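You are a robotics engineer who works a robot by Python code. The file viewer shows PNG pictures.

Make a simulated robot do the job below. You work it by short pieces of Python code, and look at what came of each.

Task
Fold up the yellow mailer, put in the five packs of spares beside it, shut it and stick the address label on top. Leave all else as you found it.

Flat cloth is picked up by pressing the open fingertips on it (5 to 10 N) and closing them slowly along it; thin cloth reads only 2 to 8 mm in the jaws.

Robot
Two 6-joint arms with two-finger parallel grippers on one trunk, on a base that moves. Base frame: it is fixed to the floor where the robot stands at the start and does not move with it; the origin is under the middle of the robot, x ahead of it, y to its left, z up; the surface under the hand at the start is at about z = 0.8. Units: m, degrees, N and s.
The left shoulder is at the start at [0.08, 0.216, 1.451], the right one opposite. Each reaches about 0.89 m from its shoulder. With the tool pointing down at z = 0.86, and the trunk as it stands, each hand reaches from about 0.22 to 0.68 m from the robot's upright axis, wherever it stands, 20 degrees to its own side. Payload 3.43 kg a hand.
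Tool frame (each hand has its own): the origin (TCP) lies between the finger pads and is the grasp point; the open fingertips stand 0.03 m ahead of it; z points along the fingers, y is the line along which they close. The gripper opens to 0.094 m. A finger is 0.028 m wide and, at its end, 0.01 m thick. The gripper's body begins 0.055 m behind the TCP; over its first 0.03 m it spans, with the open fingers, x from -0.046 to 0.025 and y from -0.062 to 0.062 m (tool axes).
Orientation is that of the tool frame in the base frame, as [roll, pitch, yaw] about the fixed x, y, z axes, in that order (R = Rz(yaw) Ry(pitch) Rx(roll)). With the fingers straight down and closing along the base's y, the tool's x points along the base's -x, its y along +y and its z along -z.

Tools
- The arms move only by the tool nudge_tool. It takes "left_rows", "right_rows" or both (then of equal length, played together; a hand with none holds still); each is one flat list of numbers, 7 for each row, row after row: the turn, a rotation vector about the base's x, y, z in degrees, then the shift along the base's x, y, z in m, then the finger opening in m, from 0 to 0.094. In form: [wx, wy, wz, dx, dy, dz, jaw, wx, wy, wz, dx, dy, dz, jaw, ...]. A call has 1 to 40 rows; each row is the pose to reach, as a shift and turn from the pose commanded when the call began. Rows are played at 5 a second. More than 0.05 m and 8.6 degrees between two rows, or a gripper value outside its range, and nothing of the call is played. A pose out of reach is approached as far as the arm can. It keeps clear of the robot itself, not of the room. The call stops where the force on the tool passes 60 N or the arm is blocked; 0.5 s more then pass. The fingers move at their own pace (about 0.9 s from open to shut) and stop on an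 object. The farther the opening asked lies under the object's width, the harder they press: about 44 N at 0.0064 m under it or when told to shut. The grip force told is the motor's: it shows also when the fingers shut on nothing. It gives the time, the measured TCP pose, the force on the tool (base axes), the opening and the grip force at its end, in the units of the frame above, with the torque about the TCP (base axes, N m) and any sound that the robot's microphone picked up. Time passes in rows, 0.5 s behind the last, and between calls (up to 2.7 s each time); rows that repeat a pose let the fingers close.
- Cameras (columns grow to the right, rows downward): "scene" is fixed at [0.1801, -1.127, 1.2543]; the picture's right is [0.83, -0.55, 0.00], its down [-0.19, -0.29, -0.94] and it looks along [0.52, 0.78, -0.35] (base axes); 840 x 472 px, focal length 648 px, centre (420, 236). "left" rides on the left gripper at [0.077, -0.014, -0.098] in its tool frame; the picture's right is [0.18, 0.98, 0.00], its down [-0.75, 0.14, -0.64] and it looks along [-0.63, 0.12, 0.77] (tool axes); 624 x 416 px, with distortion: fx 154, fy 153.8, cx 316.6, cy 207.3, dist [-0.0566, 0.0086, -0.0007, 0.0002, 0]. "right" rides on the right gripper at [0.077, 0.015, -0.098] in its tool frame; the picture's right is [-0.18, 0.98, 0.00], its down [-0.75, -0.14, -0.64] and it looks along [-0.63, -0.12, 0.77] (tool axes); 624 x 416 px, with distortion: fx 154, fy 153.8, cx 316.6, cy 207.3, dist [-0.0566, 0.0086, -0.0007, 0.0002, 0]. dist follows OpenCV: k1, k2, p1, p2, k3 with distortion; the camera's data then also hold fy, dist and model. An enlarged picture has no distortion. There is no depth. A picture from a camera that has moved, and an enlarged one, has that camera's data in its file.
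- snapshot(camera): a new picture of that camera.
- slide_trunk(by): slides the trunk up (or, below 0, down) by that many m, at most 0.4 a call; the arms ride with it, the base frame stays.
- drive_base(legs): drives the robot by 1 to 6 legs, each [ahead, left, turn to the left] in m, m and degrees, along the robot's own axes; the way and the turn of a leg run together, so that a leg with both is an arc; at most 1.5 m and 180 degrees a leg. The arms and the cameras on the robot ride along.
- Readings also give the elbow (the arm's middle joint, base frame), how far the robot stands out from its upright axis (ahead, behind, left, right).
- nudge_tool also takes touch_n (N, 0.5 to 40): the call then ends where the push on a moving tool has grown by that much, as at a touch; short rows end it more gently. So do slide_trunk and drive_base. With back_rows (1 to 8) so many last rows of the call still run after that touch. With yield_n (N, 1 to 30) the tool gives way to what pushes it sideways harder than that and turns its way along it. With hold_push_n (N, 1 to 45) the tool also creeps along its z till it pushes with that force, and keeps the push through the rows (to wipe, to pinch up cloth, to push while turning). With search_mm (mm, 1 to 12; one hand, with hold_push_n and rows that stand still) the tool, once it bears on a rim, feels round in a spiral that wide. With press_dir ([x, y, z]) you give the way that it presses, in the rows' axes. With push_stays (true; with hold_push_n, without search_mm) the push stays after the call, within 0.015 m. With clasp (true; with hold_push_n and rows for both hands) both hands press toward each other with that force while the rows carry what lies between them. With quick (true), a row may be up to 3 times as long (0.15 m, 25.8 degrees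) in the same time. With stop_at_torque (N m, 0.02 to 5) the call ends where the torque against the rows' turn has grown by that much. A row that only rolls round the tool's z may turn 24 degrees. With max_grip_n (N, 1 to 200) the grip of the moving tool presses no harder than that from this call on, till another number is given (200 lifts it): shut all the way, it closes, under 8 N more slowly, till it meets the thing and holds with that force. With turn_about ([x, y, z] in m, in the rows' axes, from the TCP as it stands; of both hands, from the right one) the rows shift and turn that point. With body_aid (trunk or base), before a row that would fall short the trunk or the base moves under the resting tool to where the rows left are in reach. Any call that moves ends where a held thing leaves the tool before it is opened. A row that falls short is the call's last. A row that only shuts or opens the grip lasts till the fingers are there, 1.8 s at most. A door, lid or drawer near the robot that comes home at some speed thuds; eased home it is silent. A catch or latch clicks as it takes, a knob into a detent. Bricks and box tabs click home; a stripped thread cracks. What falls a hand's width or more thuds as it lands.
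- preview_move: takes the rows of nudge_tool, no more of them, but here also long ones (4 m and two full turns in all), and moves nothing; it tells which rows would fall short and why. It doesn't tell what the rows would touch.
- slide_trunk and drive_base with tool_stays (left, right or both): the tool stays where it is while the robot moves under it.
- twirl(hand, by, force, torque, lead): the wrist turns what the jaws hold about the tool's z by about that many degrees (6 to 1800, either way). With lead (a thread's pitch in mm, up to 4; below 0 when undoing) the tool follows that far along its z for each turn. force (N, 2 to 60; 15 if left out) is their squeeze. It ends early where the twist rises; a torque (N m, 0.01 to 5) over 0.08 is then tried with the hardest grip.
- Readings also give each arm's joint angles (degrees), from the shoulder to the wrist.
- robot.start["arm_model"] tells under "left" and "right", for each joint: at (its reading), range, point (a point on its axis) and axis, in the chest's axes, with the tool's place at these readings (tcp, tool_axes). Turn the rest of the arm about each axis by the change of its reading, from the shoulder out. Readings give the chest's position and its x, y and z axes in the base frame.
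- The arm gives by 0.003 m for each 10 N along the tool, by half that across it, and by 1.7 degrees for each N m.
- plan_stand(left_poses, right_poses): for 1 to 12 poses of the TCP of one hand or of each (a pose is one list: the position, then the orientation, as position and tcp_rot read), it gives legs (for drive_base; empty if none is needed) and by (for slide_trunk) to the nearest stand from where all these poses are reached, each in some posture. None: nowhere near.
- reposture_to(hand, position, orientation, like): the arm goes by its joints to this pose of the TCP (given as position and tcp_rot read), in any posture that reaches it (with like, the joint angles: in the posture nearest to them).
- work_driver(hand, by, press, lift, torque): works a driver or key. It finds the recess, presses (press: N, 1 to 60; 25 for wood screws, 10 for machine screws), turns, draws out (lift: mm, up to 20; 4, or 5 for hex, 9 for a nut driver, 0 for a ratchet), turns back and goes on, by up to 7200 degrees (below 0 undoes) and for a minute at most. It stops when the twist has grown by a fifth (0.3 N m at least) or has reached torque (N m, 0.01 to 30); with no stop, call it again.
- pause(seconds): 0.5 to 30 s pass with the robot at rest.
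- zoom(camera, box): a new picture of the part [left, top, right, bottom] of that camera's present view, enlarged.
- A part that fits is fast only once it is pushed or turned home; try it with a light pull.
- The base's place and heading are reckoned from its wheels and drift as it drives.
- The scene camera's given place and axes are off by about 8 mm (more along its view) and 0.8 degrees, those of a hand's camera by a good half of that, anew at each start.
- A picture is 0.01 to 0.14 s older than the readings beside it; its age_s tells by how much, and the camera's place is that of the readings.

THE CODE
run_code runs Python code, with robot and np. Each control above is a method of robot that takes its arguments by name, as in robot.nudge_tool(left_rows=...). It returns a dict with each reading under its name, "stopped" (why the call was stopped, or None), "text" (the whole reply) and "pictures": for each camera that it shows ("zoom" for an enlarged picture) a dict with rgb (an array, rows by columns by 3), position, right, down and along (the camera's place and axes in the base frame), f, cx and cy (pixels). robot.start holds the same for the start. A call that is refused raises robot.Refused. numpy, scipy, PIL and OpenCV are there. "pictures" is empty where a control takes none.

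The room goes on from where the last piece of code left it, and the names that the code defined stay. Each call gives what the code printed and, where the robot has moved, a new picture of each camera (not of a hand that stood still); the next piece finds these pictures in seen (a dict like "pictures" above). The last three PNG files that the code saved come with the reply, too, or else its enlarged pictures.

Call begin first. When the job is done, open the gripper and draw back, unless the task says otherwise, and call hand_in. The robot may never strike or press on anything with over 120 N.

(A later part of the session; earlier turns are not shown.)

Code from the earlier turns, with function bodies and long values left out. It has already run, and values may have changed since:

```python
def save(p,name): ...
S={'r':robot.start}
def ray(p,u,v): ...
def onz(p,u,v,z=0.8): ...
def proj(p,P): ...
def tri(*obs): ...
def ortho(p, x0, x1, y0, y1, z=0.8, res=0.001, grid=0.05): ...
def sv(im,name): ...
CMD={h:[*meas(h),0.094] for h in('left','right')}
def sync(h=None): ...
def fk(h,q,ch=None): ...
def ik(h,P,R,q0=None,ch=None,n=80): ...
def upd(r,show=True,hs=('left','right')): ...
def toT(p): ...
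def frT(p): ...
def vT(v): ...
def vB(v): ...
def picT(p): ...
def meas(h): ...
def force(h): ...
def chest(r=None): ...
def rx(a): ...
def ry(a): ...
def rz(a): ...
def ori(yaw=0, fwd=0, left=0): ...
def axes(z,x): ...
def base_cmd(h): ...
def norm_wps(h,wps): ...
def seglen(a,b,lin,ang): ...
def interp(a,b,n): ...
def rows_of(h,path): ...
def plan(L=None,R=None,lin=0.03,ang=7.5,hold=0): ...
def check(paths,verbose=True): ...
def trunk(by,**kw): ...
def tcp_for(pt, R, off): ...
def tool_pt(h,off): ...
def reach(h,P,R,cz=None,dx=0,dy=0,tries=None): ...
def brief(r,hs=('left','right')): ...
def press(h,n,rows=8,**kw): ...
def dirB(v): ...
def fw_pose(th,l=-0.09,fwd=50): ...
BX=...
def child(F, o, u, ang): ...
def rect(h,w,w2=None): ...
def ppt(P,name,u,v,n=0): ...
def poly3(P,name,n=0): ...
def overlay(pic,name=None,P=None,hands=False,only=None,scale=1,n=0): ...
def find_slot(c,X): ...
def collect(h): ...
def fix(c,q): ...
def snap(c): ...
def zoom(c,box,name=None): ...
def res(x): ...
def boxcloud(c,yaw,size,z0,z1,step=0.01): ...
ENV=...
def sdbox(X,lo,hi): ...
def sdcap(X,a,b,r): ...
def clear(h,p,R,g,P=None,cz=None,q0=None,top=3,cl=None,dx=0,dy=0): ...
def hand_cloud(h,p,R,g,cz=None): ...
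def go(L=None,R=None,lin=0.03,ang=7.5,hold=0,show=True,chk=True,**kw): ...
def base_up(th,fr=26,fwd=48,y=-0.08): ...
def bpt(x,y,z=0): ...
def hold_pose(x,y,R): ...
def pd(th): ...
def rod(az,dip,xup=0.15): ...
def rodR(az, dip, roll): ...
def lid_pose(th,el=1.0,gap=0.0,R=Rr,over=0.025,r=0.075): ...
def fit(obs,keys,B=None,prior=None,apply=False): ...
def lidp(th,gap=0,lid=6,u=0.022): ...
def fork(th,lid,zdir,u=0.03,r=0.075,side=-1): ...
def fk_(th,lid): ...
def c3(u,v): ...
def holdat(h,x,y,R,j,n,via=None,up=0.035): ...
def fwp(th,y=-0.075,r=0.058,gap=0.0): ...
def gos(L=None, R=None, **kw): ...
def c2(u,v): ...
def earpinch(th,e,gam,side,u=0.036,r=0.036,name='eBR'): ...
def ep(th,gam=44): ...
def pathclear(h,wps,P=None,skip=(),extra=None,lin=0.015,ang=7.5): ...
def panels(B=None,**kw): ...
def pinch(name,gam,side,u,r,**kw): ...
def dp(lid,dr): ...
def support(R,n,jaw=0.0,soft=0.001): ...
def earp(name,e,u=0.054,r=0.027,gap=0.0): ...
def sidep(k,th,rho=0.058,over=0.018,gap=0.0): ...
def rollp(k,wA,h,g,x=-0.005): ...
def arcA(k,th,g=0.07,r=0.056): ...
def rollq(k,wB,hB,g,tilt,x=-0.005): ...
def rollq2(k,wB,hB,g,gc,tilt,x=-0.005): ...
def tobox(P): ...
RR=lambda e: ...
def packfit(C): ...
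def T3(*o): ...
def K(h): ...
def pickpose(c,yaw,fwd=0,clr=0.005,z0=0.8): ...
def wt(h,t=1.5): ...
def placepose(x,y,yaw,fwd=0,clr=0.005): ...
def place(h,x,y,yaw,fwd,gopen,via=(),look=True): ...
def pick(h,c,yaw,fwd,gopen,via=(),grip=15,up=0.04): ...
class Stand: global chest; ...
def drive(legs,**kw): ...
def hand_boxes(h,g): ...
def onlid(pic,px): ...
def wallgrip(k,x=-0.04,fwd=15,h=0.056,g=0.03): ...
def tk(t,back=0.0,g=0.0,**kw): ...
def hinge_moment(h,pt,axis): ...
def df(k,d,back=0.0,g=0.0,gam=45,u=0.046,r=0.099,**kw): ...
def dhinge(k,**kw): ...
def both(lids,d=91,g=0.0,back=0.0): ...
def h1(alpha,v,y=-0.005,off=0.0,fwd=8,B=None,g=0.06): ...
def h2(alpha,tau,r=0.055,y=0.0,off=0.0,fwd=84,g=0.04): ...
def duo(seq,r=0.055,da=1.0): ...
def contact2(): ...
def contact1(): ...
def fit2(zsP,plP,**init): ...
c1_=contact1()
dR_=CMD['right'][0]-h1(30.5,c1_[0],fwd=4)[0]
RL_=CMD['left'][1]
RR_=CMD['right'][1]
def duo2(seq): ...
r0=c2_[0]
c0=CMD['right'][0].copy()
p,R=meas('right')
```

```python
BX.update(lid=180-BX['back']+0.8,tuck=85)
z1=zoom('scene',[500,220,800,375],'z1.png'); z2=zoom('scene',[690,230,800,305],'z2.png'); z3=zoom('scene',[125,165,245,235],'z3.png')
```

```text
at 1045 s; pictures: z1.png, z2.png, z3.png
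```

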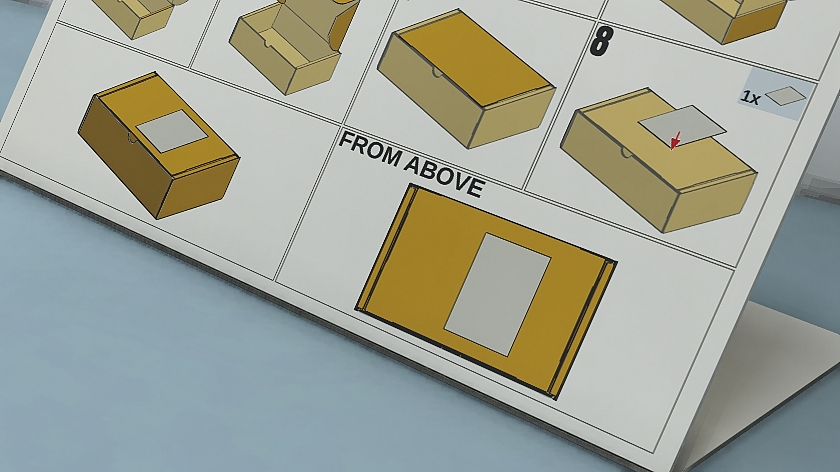

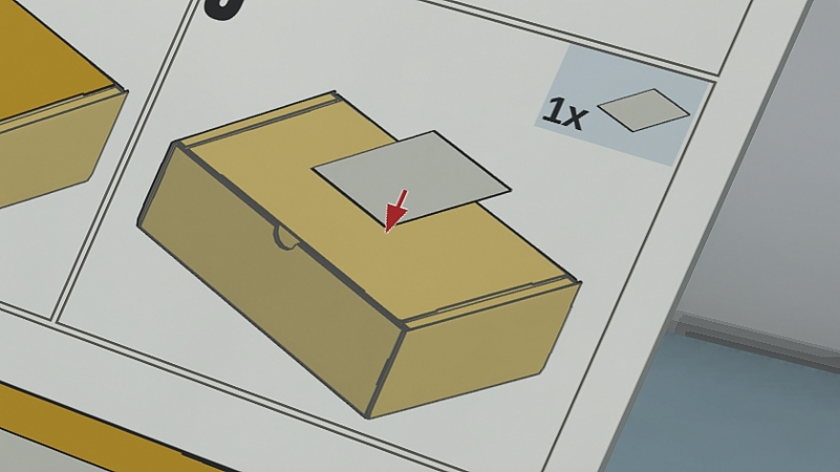

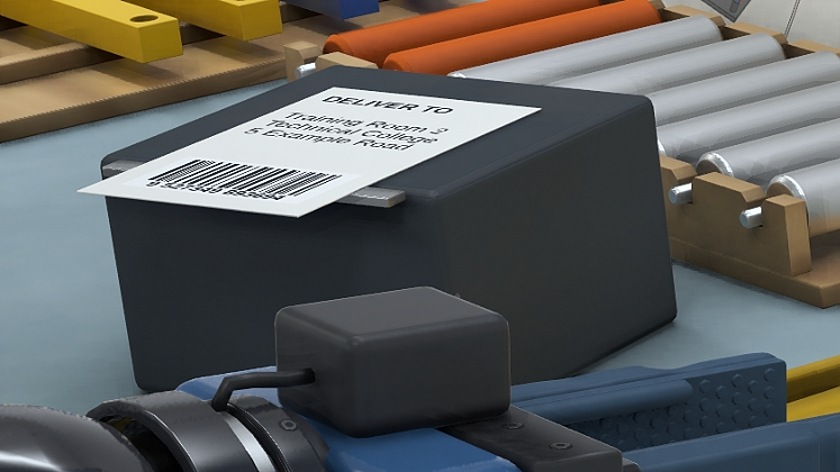

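```python
S['keep_left']=S['keep_right']=False; sync()
go(L=[(np.array([0.35,0.10,0.96]),ori(0,75),0.04),(np.array([0.42,0.22,1.0]),ori(10,25),0.04)],R=[(np.array([0.52,-0.06,0.99]),ori(0,12),0.06),(np.array([0.47,-0.10,1.0]),ori(0,15),0.06)],hold=1)
pl=snap('left'); save(pl,'l.png')
```

```text
L [0.4188 0.2211 0.998 ] z [ 0.43  0.   -0.91] x [-0.89 -0.17 -0.42] F [-0.3  1.   0.6] M [-0.01 -0.03  0.02] gap 0.0396 g 0.1
  R [ 0.4714 -0.0995  1.0018] z [ 0.26 -0.   -0.97] x [-0.97  0.   -0.26] F [ 0.3  0.2 -0.4] M [-0.05 -0.05  0.  ] gap 0.0601 g 0.0
at 1048 s; pictures: scene, right, left, l.png
```

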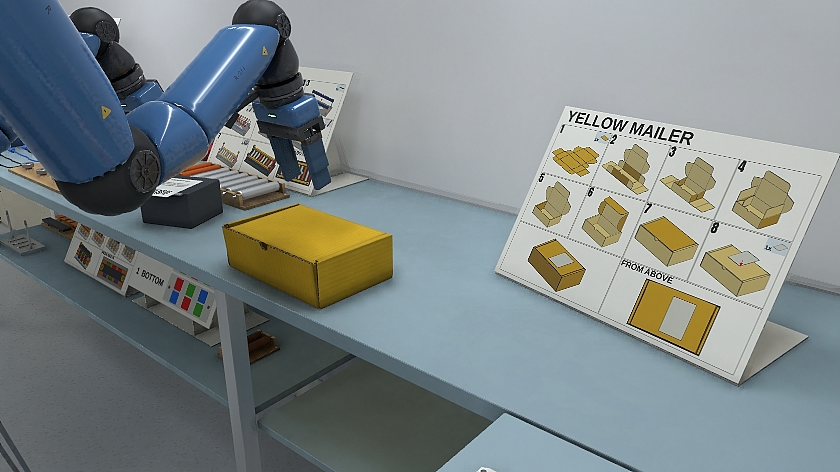

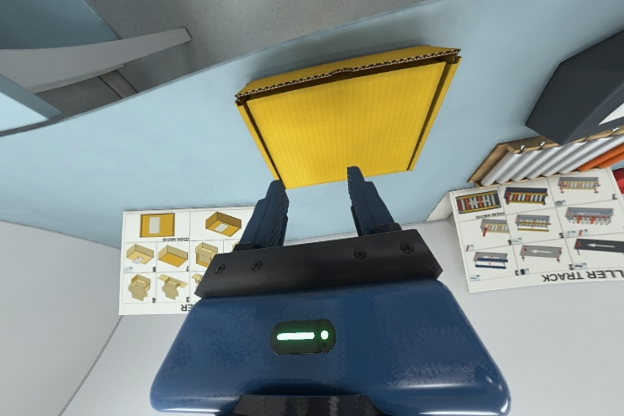

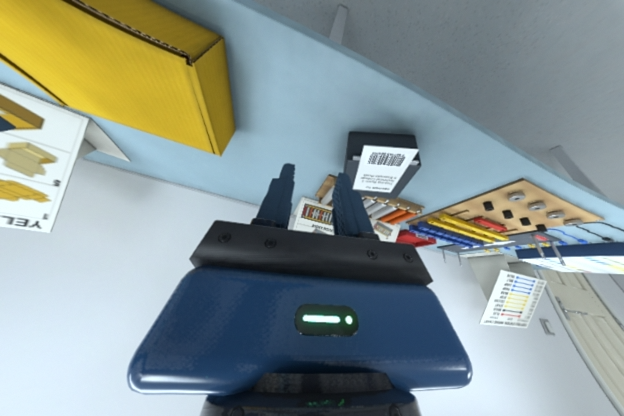

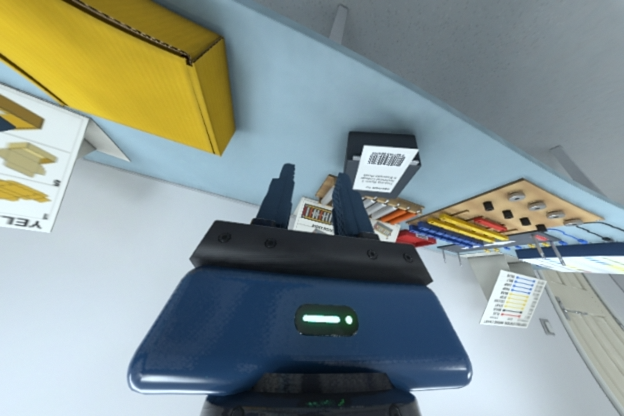

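```python
import inspect
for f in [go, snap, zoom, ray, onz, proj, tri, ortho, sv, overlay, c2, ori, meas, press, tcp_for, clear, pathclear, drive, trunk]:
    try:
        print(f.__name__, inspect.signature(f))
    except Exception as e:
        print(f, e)
print(meas('left'), meas('right'))
ps=snap('scene'); pl=snap('left')
zl=zoom('left',[330,115,440,210],'zl.png')
z3=zoom('scene',[125,165,245,235],'z3.png')
print(ENV)
```

```text
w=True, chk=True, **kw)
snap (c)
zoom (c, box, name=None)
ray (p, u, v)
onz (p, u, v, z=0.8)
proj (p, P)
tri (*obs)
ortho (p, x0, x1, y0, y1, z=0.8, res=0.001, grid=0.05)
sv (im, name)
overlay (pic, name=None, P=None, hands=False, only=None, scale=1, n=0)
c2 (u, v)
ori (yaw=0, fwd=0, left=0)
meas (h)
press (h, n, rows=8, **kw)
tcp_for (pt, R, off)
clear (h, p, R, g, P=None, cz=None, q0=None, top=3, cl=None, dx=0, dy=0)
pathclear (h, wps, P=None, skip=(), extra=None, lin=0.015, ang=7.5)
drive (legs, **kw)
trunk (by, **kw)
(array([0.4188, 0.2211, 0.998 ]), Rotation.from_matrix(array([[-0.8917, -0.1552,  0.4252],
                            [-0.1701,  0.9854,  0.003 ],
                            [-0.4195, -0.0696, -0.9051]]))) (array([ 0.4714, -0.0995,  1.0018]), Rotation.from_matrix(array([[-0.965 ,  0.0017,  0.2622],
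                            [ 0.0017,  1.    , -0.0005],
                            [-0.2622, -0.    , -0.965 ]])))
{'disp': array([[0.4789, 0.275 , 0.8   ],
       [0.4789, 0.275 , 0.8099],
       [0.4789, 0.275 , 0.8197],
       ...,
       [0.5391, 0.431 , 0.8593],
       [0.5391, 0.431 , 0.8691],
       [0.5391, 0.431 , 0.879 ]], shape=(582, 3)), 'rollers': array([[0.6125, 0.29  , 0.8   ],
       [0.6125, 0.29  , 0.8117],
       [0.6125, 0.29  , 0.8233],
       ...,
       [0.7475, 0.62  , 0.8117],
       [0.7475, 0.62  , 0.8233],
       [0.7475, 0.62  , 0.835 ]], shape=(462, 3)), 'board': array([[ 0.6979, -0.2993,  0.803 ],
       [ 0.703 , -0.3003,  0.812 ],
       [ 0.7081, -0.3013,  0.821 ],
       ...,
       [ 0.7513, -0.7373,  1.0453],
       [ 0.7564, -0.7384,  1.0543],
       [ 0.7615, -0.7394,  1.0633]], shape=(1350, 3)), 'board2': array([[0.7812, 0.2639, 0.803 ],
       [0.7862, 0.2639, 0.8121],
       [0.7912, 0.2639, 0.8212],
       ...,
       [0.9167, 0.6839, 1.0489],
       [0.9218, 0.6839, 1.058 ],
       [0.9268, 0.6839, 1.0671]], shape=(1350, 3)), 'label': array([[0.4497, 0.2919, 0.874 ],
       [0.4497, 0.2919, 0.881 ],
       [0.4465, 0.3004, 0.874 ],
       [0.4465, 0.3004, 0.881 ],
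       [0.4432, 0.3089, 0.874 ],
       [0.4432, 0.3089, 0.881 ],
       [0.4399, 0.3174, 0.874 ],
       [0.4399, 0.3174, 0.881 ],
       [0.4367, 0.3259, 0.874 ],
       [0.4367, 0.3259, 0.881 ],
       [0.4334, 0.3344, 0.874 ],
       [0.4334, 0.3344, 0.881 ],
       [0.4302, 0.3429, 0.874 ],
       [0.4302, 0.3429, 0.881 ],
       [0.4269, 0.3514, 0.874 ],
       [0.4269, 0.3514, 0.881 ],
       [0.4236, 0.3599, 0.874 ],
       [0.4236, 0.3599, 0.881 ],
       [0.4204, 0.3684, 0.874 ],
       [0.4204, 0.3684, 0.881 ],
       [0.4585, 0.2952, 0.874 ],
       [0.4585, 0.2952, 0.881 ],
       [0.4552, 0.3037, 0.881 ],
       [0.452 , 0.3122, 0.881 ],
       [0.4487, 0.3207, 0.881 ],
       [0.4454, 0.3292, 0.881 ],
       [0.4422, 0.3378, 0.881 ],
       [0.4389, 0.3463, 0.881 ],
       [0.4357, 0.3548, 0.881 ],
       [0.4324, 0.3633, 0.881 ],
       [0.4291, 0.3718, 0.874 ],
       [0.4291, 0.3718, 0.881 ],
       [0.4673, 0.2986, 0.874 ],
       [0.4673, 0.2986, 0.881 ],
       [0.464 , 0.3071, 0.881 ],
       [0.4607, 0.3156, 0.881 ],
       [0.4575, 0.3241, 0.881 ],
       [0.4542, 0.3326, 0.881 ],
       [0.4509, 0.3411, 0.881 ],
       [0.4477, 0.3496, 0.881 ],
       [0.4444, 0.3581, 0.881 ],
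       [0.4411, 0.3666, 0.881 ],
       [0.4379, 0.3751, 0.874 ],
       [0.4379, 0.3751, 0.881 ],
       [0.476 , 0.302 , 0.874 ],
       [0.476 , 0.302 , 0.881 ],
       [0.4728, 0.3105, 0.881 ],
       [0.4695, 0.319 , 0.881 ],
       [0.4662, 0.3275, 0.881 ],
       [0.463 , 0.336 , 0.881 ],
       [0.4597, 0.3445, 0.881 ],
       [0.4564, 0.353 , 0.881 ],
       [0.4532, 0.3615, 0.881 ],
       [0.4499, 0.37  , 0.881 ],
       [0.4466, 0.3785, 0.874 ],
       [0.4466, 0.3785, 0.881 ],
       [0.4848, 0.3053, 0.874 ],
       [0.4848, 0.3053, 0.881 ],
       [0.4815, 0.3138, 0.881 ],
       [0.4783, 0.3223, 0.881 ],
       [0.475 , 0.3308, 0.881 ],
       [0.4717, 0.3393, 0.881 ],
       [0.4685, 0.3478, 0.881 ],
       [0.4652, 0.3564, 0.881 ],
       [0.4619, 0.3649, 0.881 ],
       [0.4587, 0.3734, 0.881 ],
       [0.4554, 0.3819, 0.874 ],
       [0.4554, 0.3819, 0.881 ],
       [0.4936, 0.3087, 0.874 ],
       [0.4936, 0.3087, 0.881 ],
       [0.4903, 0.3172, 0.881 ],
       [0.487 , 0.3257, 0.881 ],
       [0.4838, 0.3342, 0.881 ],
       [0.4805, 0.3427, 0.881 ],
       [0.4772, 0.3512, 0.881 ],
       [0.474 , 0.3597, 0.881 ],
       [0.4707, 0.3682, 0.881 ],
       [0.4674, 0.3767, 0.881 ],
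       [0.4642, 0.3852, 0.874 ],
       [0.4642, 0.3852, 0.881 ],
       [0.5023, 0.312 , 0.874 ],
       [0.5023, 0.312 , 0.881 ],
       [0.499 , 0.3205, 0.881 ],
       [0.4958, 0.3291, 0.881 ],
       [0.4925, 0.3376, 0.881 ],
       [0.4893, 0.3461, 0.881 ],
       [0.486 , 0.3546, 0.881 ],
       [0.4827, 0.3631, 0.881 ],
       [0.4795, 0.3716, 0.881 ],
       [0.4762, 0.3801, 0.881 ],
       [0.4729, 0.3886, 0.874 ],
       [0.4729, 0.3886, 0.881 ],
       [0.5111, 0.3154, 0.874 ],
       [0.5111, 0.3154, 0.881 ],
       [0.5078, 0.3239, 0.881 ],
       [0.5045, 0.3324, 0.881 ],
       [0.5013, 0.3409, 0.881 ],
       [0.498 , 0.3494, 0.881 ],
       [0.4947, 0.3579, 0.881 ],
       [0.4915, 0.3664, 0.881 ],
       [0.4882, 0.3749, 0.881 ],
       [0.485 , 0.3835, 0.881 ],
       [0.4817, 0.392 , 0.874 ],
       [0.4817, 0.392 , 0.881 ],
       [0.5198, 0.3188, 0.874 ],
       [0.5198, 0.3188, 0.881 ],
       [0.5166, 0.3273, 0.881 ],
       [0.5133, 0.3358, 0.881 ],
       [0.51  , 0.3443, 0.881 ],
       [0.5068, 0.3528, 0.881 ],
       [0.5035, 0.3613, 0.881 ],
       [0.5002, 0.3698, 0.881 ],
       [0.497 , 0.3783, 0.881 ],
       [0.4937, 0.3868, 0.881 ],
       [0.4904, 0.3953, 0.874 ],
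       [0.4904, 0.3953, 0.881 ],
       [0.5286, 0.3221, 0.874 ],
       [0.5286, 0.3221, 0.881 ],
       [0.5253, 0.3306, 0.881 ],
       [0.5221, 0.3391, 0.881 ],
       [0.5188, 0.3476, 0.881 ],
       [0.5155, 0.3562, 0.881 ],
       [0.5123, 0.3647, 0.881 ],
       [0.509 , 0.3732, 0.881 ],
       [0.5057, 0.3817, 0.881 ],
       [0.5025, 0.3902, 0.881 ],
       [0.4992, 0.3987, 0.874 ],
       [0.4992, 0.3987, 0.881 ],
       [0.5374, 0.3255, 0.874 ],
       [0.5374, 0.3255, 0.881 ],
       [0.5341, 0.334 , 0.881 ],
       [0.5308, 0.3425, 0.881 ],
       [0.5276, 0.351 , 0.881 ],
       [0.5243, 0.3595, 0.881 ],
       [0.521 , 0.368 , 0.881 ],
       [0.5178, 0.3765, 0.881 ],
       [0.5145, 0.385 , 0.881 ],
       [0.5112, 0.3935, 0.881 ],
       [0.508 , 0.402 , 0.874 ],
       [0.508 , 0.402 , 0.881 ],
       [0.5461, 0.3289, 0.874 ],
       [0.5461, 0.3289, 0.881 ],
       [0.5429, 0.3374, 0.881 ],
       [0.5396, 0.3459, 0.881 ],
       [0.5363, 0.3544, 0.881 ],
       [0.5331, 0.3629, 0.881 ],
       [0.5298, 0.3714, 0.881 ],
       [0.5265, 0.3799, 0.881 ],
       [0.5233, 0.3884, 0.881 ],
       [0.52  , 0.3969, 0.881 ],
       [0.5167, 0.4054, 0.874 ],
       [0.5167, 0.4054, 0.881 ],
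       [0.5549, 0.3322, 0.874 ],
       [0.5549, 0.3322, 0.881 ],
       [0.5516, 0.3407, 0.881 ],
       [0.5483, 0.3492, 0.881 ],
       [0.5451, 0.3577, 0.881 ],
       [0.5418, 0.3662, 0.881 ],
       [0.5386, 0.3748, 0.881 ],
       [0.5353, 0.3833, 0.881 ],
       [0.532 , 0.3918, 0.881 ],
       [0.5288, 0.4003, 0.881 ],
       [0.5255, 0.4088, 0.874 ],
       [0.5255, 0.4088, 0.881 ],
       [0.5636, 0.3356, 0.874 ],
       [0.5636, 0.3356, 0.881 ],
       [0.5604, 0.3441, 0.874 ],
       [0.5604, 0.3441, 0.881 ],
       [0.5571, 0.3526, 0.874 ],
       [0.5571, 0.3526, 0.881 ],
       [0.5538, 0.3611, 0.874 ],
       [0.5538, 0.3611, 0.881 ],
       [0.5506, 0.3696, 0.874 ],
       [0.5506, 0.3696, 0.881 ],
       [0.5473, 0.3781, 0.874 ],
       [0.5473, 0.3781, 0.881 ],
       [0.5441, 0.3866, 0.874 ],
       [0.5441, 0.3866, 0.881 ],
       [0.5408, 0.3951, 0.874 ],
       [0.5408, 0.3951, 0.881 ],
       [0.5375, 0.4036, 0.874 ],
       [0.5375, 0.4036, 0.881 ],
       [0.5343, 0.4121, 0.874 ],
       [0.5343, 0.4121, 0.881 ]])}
at 1048 s; pictures: zl.png, z3.png
```

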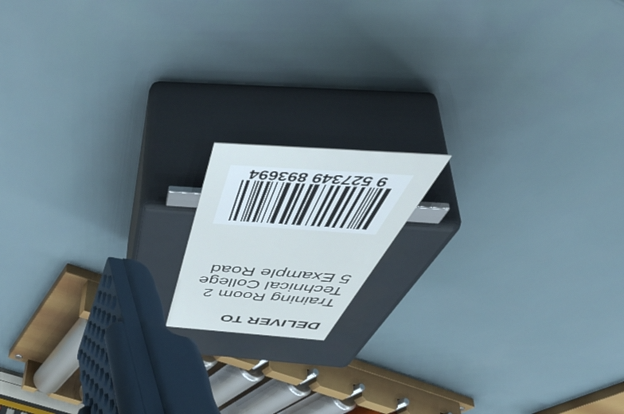

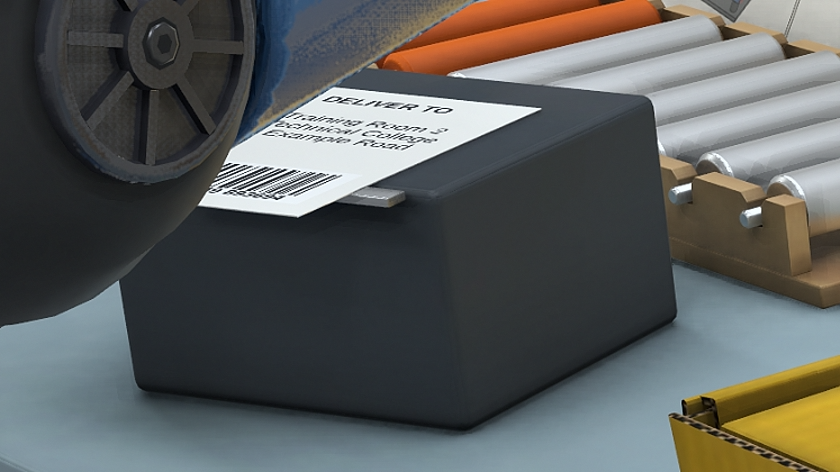

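```python
import inspect
# left zoom: picture's right = ? ; corners
for nm,(u,v) in dict(n1=(215,143),n2=(452,154),f2=(324,340),f1=(166,326)).items():
    print(nm, onz(zl,u,v,0.88))
for nm,(u,v) in dict(nr=(298,217),fr=(541,108)).items():
    print(nm, onz(z3,u,v,0.88))
print(tri((zl,215,143),(z3,298,217)))
print(tri((zl,166,326),(z3,541,108)))
print(tri((zl,324,340),(z3,329,87)))
print(tri((zl,168,187),(z3,388,199)))
print(tri((zl,151,84),(z3,468,430)))
```

```text
(L=None, R=None, lin=0.03, ang=7.5, hold=0, show=True, chk=True, **kw)
n1 [0.4437 0.2826 0.88  ]
n2 [0.4146 0.3514 0.88  ]
f2 [0.5189 0.3953 0.88  ]
f1 [0.5474 0.3258 0.88  ]
nr [0.4422 0.2786 0.88  ]
fr [0.5473 0.3235 0.88  ]
(array([0.4447, 0.2834, 0.8785]), [0.0001, 0.0001])
(array([0.5491, 0.3267, 0.8789]), [0.0002, 0.0002])
(array([0.5183, 0.3949, 0.8803]), [0.0002, 0.0002])
(array([0.4702, 0.2801, 0.878 ]), [0.0004, 0.0004])
(array([0.4839, 0.2772, 0.8048]), [0.0004, 0.0004])
at 1048 s; pictures: none, as the robot has not moved
```

```python
LY=22.5
LU=np.array([np.cos(np.radians(LY)),np.sin(np.radians(LY)),0]); LV=np.array([-LU[1],LU[0],0])
LN=np.array([0.4447,0.2834,0.879])+LV*0.0373   # near edge middle
def side(yaw,pitch,s):
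    # tool z along yaw, pitched down; camera (tool x) to the left if s=+1
    return rz(yaw)*ry(pitch)*axes([1,0,0],[0,s,0])
print(S['r']['left_joint angles'], chest())
for s in (1,-1):
  for dx,dy,cz in [(0,0,None),(0,0,1.3),(0,0,1.2),(-0.05,0.1,1.3),(-0.1,0.1,1.25),(-0.1,0,1.25)]:
    R=side(LY,0,s); p=LN+LU*(0.014-0.03)
    a=clear('left',p,R,0.03,cz=cz,dx=dx,dy=dy)
    R2=side(-1,15,s); p2=bpt(-0.07,0,0.10)
    b=clear('left',p2,R2,0.0,cz=cz,dx=dx,dy=dy)
    print(s,dx,dy,cz,a,b)
```

```text
[9.1, 4.3, 0.0, 117.4, 4.0, -96.9, 1.9] (array([-0.0953, -0.05  ,  1.4076]), array([[ 1.    , -0.0011,  0.0001],
       [ 0.0011,  1.    , -0.    ],
       [-0.0001,  0.    ,  1.    ]]))
1 0 0 None (np.float64(0.0), [16, -9, 0, 75, -164, -25, 75], {'f': (8, 'label'), 'F': (20, 'label'), 'body': (31, 'table')}) (np.float64(0.0), [-41, -2, 0, 82, -78, -40, -3], {'f': (9, 'lid'), 'F': (10, 'front'), 'body': (50, 'front')})
1 0 0 1.3 (np.float64(0.0001), [16, -16, 0, 101, -123, -8, 34], {'f': (8, 'label'), 'F': (20, 'label'), 'body': (31, 'table')}) (np.float64(0.0), [-41, -4, 0, 104, -58, -47, -30], {'f': (9, 'lid'), 'F': (10, 'front'), 'body': (50, 'front')})
1 0 0 1.2 (np.float64(0.0), [16, -16, 0, 120, -28, -15, -63], {'f': (8, 'label'), 'F': (20, 'label'), 'body': (31, 'table')}) (np.float64(0.0), [-41, -1, 0, 119, -47, -58, -48], {'f': (9, 'lid'), 'F': (10, 'front'), 'body': (50, 'front')})
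1 -0.05 0.1 1.3 (np.float64(0.0), [-6, -9, 0, 95, -97, -29, 8], {'f': (8, 'label'), 'F': (20, 'label'), 'body': (31, 'table')}) (np.float64(0.0), [-47, 13, 0, 84, -64, -50, -22], {'f': (9, 'lid'), 'F': (10, 'front'), 'body': (50, 'front')})
1 -0.1 0.1 1.25 (np.float64(0.0), [-5, -2, 0, 97, -80, -28, -11], {'f': (8, 'label'), 'F': (20, 'label'), 'body': (31, 'table')}) (np.float64(0.0), [-42, 19, 0, 84, -57, -49, -32], {'f': (9, 'lid'), 'F': (10, 'front'), 'body': (50, 'front')})
1 -0.1 0 1.25 (np.float64(0.0001), [11, -1, 0, 96, -65, -12, -25], {'f': (8, 'label'), 'F': (20, 'label'), 'body': (31, 'table')}) (np.float64(0.0), [-32, 10, 0, 97, -46, -44, -45], {'f': (9, 'lid'), 'F': (10, 'front'), 'body': (50, 'front')})
-1 0 0 None (np.float64(0.1634), [16, -9, 0, 72, 164, -27, -102], {'f': (8, 'label'), 'F': (20, 'label'), 'body': (34, 'table')}) (np.float64(0.026), [-41, -2, 0, 82, -78, -40, 172], {'f': (9, 'lid'), 'F': (10, 'front'), 'body': (50, 'front')})
-1 0 0 1.3 (np.float64(0.0001), [16, -16, 0, 101, 56, 8, 34], {'f': (8, 'label'), 'F': (20, 'label'), 'body': (34, 'table')}) (np.float64(0.0), [-41, -4, 0, 104, -58, -47, 150], {'f': (9, 'lid'), 'F': (10, 'front'), 'body': (50, 'front')})
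-1 0 0 1.2 (np.float64(0.0), [16, -16, 0, 120, -28, -15, 117], {'f': (8, 'label'), 'F': (20, 'label'), 'body': (34, 'table')}) (np.float64(0.0), [-41, -1, 0, 119, -47, -58, 132], {'f': (9, 'lid'), 'F': (10, 'front'), 'body': (50, 'front')})
-1 -0.05 0.1 1.3 (np.float64(0.0807), [-6, -9, 0, 95, -96, -29, 172], {'f': (8, 'label'), 'F': (20, 'label'), 'body': (34, 'table')}) (np.float64(0.0), [-47, 13, 0, 84, -64, -50, 158], {'f': (9, 'lid'), 'F': (10, 'front'), 'body': (50, 'front')})
-1 -0.1 0.1 1.25 (np.float64(0.0001), [-5, -2, 0, 97, -80, -28, 169], {'f': (8, 'label'), 'F': (20, 'label'), 'body': (34, 'table')}) (np.float64(0.0), [-42, 19, 0, 84, -57, -49, 148], {'f': (9, 'lid'), 'F': (10, 'front'), 'body': (50, 'front')})
-1 -0.1 0 1.25 (np.float64(0.0), [11, -1, 0, 96, -66, -12, 155], {'f': (8, 'label'), 'F': (20, 'label'), 'body': (34, 'table')}) (np.float64(0.0001), [-32, 10, 0, 97, -46, -44, 135], {'f': (9, 'lid'), 'F': (10, 'front'), 'body': (50, 'front')})
at 1048 s; pictures: none, as the robot has not moved
```

```python
drive([[-0.05,0.08,0]])
trunk(-0.13,tool_stays='both')
RL=side(LY,0,1)
w=[(LN-LU*0.10+[0,0,0.07],side(LY,20,1),0.03),(LN-LU*0.075,RL,0.03)]
print(meas('left')[0],meas('right')[0])
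m=pathclear('left',w)
if m>15: go(L=w,lin=0.03)
pl=snap('left'); ps=snap('scene')
```

```text
L [0.3702 0.2952 0.9989] z [ 0.42 -0.   -0.91] x [-0.89 -0.17 -0.42] F [ 0.  -0.6  0.4] M [0.03 0.   0.02] gap 0.0396 g 0.1
  R [ 0.4221 -0.0246  1.0005] z [ 0.26  0.   -0.97] x [-0.97  0.   -0.26] F [-0.2 -0.3  0.2] M [ 0.01  0.05 -0.02] gap 0.0601 g 0.0
  base T [-0.145  0.024] hd 0.1 chest [-0.144  0.022  1.407]
  L [0.3678 0.2991 0.9991] z [ 0.42 -0.   -0.91] x [-0.89 -0.17 -0.42] F [-0.2  0.6 -0.6] M [-0.03 -0.02  0.02] gap 0.0396 g 0.0
  R [ 0.42   -0.021   1.0012] z [ 0.26 -0.   -0.97] x [-0.97  0.   -0.26] F [-0.5  0.3  0.4] M [-0.   -0.01  0.02] gap 0.0601 g 0.1
   right hand out of reach, approached as far as the arm can: row 1
  travel [-0.674, 0.166] chest [-0.1465  0.0269  1.3438]
[0.3678 0.2991 0.9991] [ 0.42   -0.021   1.0012]
  path 18 ikerr 0.0001 {'f': (53, 'label', 17), 'F': (53, 'table', 17), 'body': (70, 'table', 17), 'bbox': (96, 'table', 17), 'house': (112, 'table', 16)}
  L [0.3619 0.2883 0.8788] z [ 0.93  0.38 -0.  ] x [-0.38  0.93 -0.  ] F [-0.5  1.   0.1] M [-0.01 -0.03  0.02] gap 0.0298 g 0.0
at 1056 s; pictures: scene, right, left
```

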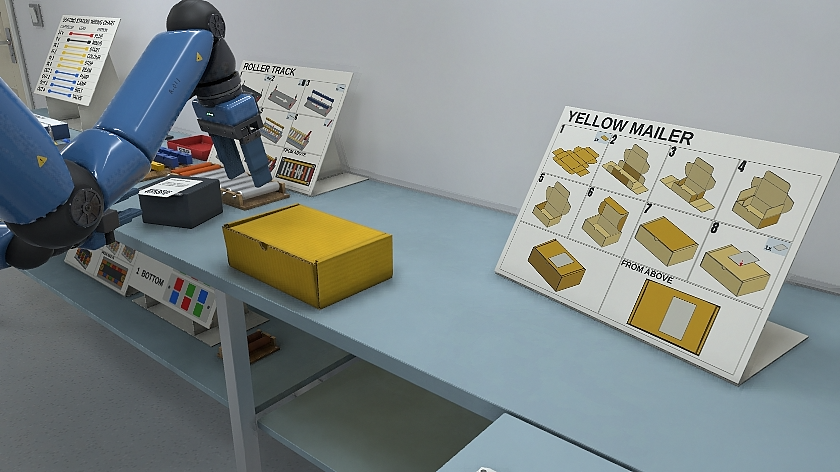

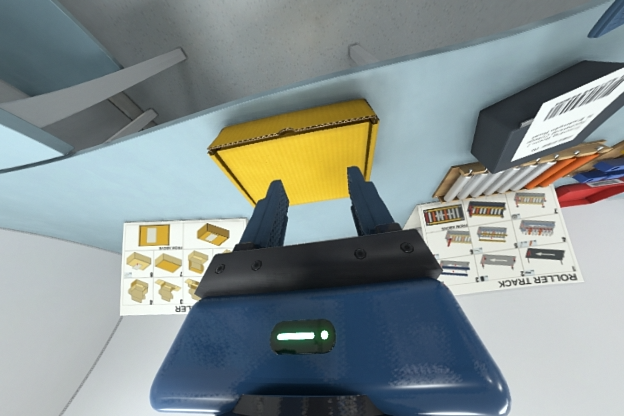

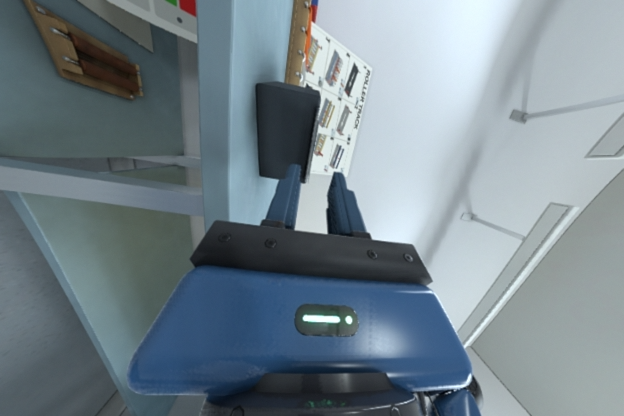

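```python
print(S['r']['left_joint angles'],S['r']['right_joint angles'])
go(L=[(LN-LU*0.045,RL,0.03)],lin=0.02)
za=zoom('left',[270,70,390,200],'za.png')
zs=zoom('scene',[95,165,235,245],'zs.png')
zb=zoom('scene',[620,270,740,360],'zb.png')
C4=[LN-LV*0.0373,LN+LV*0.0373,LN+LV*0.0373+LU*0.113,LN-LV*0.0373+LU*0.113]
for c in C4: print(np.round(proj(za,c)),np.round(proj(zs,c)))
```

```text
[-7.6, -15.4, 0.0, 92.9, -110.4, -32.0, 23.7] [-21.1, 25.7, 0.0, 102.2, -6.0, -113.6, 18.2]
  L [0.3903 0.3002 0.8775] z [0.92 0.39 0.01] x [-0.39  0.92  0.01] F [0.  1.2 0.1] M [ 0.03  0.05 -0.03] gap 0.0298 g 0.1
[[248. 413.]] [[431. 188.]]
[[287. 217.]] [[241. 168.]]
[[277. 151.]] [[464.  77.]]
[[252. 296.]] [[643.  95.]]
at 1057 s; pictures: scene, left, za.png, zs.png, zb.png
```

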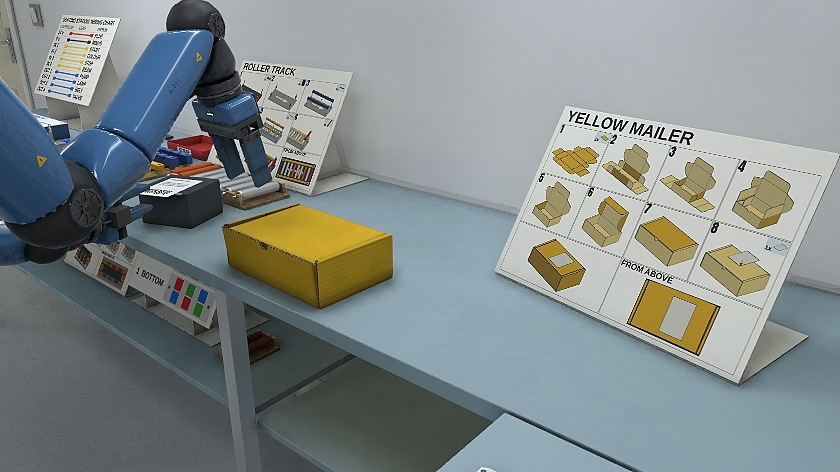

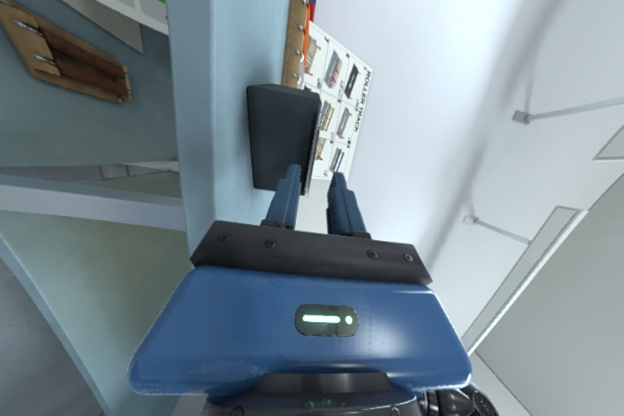

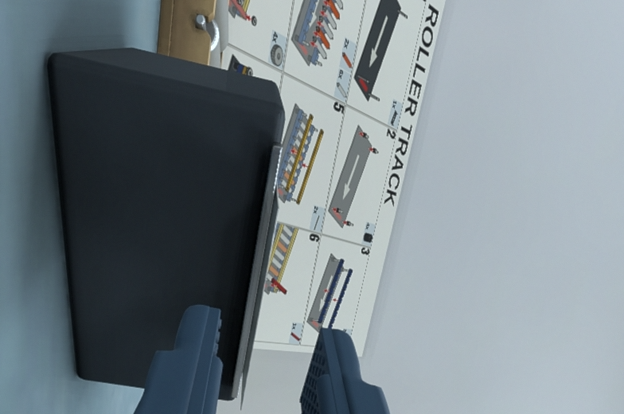

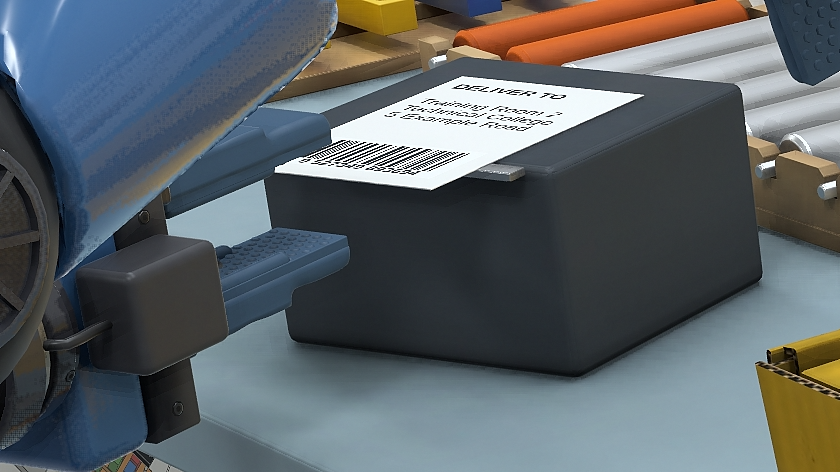

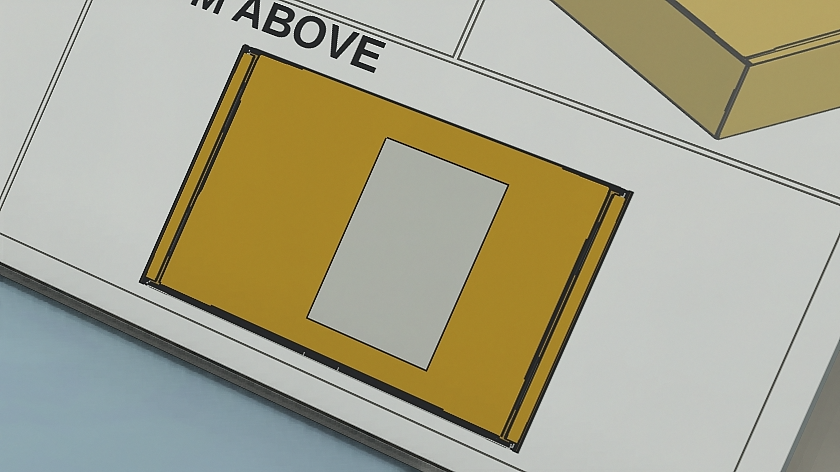

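```python
p,R=meas('left')
for x in (0.014,-0.014):
  for y in (0.015,-0.015):
    X=p+R.apply([x,y,0.03]); print(x,y,np.round(X,4),np.round(proj(za,X)),np.round(proj(zs,X)))
print(tri((za,241,410),(zs,432,189)))
im=save if False else None
from PIL import Image
Image.fromarray(za['rgb']).crop((150,120,400,414)).resize((1000,1176),Image.LANCZOS).save('zc.png')
```

```text
0.014 0.015 [0.4124 0.3246 0.8927] [[316. 320.]] [[265. 146.]]
0.014 -0.015 [0.4125 0.3248 0.8627] [[220. 304.]] [[280. 234.]]
-0.014 0.015 [0.4233 0.2988 0.8926] [[296. 393.]] [[338. 154.]]
-0.014 -0.015 [0.4234 0.299  0.8626] [[210. 380.]] [[352. 243.]]
(array([0.4457, 0.2845, 0.8771]), [0.0012, 0.0012])
at 1057 s; pictures: zc.png
```

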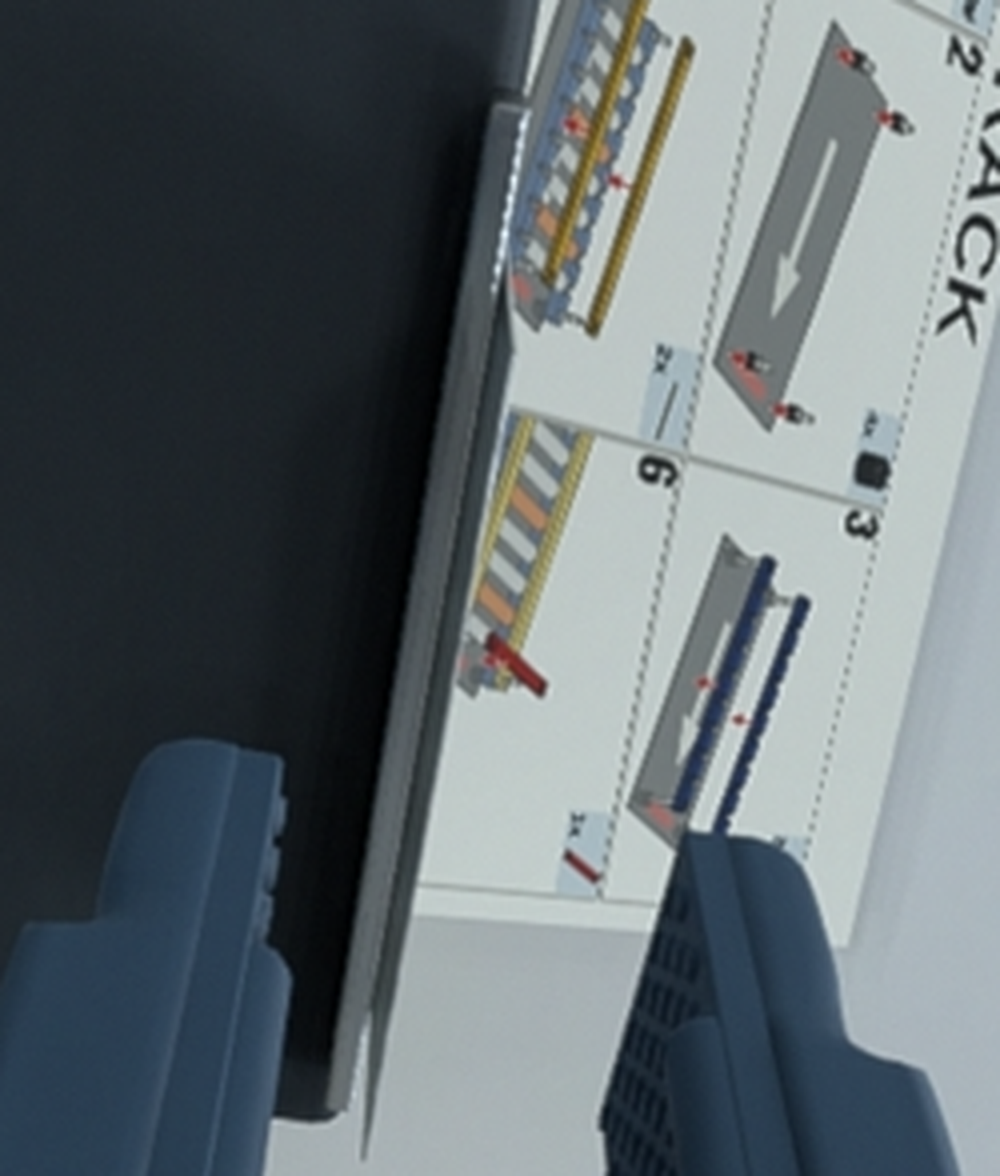

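```python
tg=LN+LU*(0.016-0.03); tg[2]=0.8785
go(L=[(tg,RL,0.02)],lin=0.008,touch_n=4,hold=1)
za=zoom('left',[270,100,380,210],'za.png')
zs=zoom('scene',[115,170,215,230],'zs.png')
```

```text
L [0.4161 0.3119 0.8787] z [0.93 0.38 0.  ] x [-0.38  0.93 -0.01] F [ 0.2 -1.1  0.2] M [ 0.01 -0.02  0.  ] gap 0.0196 g 0.1
at 1058 s; pictures: scene, left, za.png, zs.png
```

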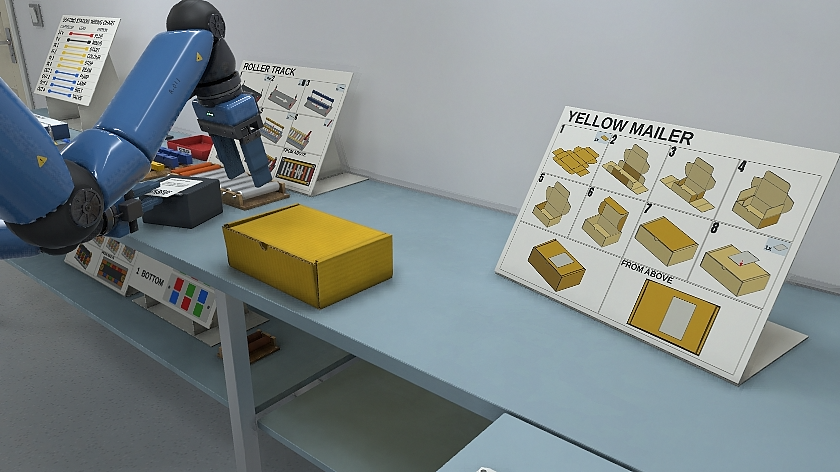

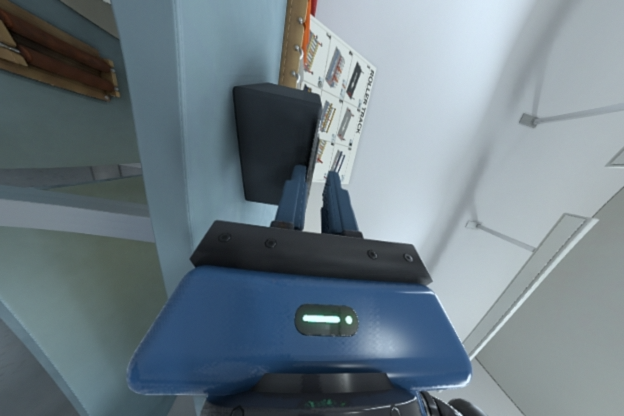

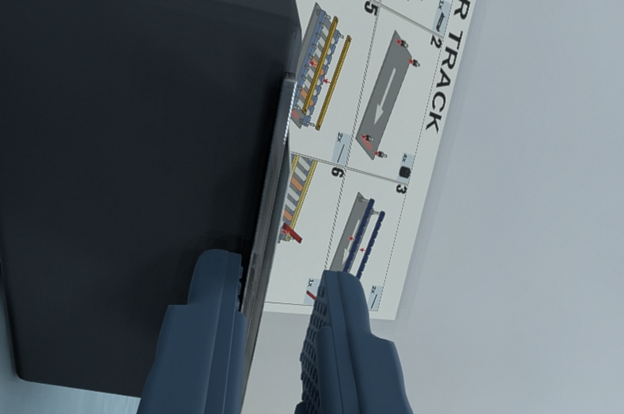

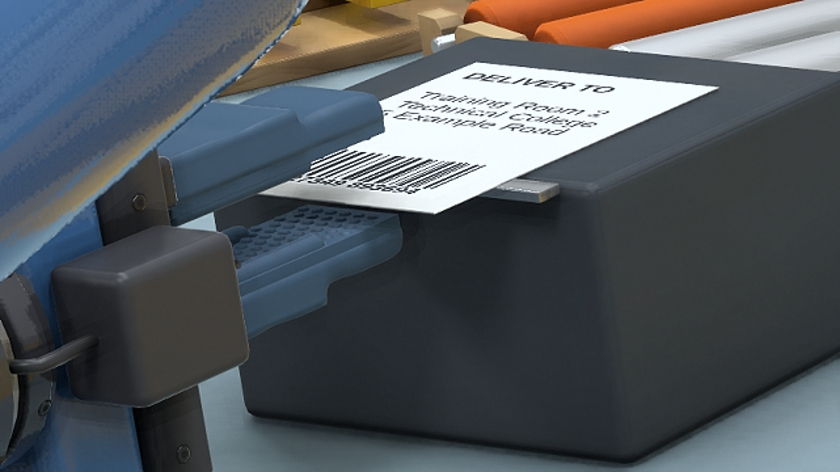

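```python
tg[2]=0.8773
go(L=[(tg,RL,0.012),(tg,RL,0.006),(tg,RL,0.0)],hold=5,max_grip_n=25)
za=zoom('left',[270,100,380,210],'za.png')
zs=zoom('scene',[115,170,215,230],'zs.png')
print(S['r']['text'])
```

```text
L [0.4188 0.314  0.8775] z [ 0.92  0.39 -0.  ] x [-0.39  0.92  0.  ] F [0.4 0.2 0. ] M [0.01 0.04 0.01] gap 0.0 g 40.5
time: 1060.0
left_position: [0.3893, 0.1372, 0.8775]
left_tcp_rot: [90.2, -0.1, 128.8]
left_wrist_force: [0.3, 0.3, 0.0]
left_mean force: [0.0, 0.13, -0.37]
left_moment: [0.0, 0.04, 0.01]
left_finger_gap: 0.0
left_gripper_force: 40.5
left_joint angles: [-1.6, -6.9, 0.0, 85.4, -113.4, -26.5, 25.9]
left_elbow: [-0.0637, -0.0694, 0.9797]
right_position: [0.4829, -0.1846, 1.0009]
right_tcp_rot: [-180.0, 15.2, -164.1]
right_wrist_force: [-0.1, 0.1, 0.5]
right_mean force: [-0.04, -0.06, 0.04]
right_moment: [-0.02, 0.0, -0.03]
right_finger_gap: 0.0601
right_gripper_force: 0.0
right_joint angles: [-21.1, 25.7, 0.0, 102.2, -6.0, -113.6, 18.1]
right_elbow: [0.2125, -0.363, 1.033]
left joints allow a turn about the tool's z of: [200.0, -140.0]
trunk travel left (down, up): [-0.674, 0.166]
robot x, y, heading: [-0.073, -0.2965, 16.1]
stands out: [0.599, 0.4, 0.344, 0.374]
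chest position: [-0.0748, -0.2945, 1.3438]
chest axes: [[0.9608, 0.2772, -0.0002], [-0.2772, 0.9608, 0.0], [0.0002, 0.0001, 1.0]]
at 1060 s; pictures: scene, left, za.png, zs.png
```

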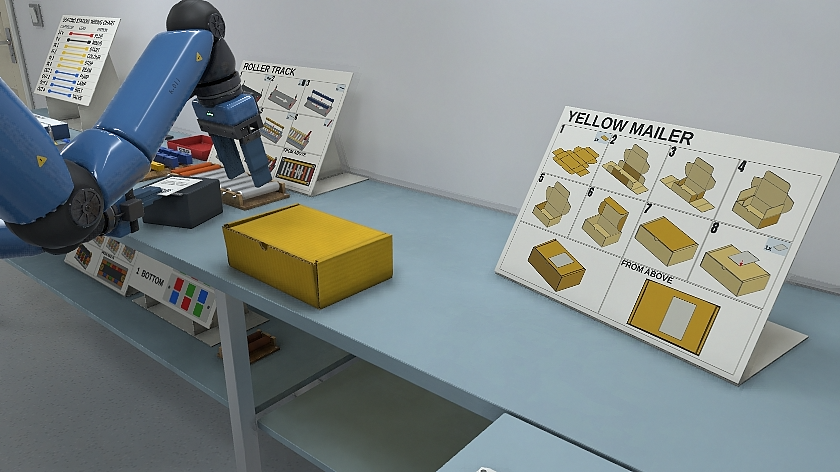

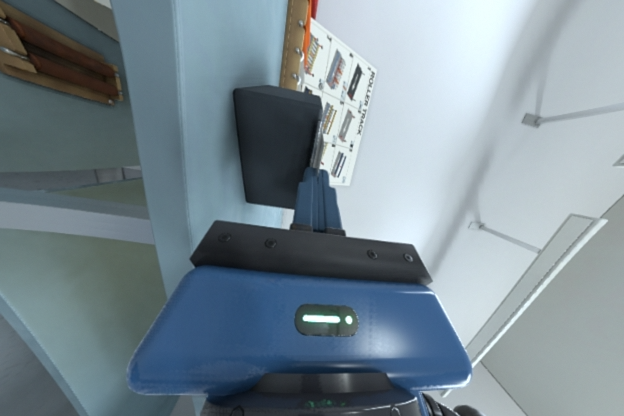

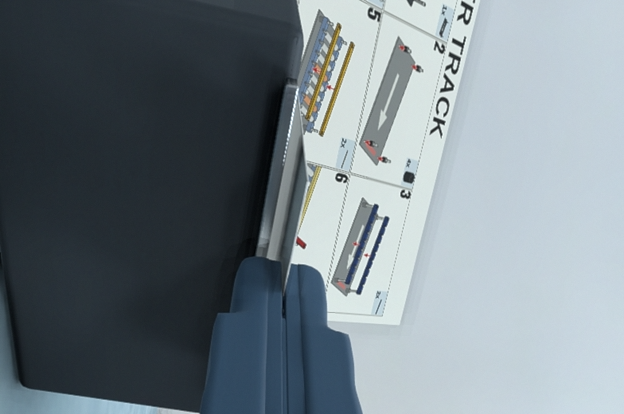

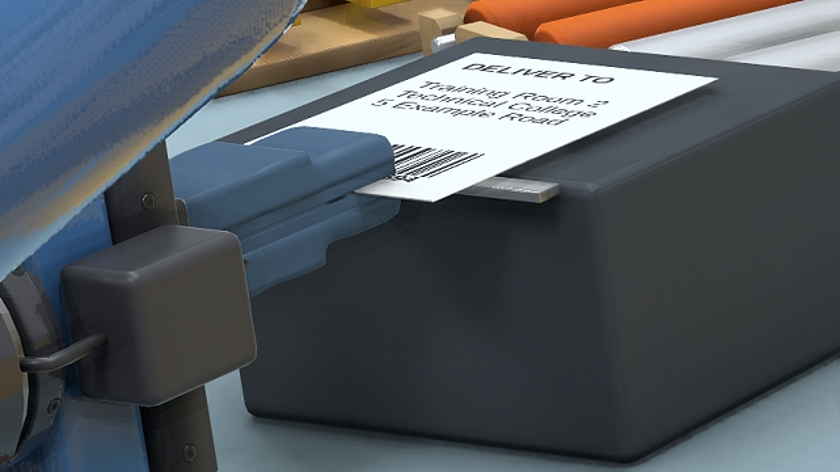

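```python
gos(L=[(tg+[0,0,0.012]-LU*0.004,RL,0.0),(tg+[0,0,0.035]-LU*0.02,RL,0.0)],lin=0.008,touch_n=6,hold=1)
zs=zoom('scene',[105,140,225,220],'zs.png')
```

```text
L [0.3962 0.3032 0.9134] z [ 0.92  0.39 -0.01] x [-0.39  0.92  0.  ] F [-0.1 -0.5  0.2] M [ 0.   -0.02 -0.05] gap 0.0 g 40.4
at 1062 s; pictures: scene, left, zs.png
```

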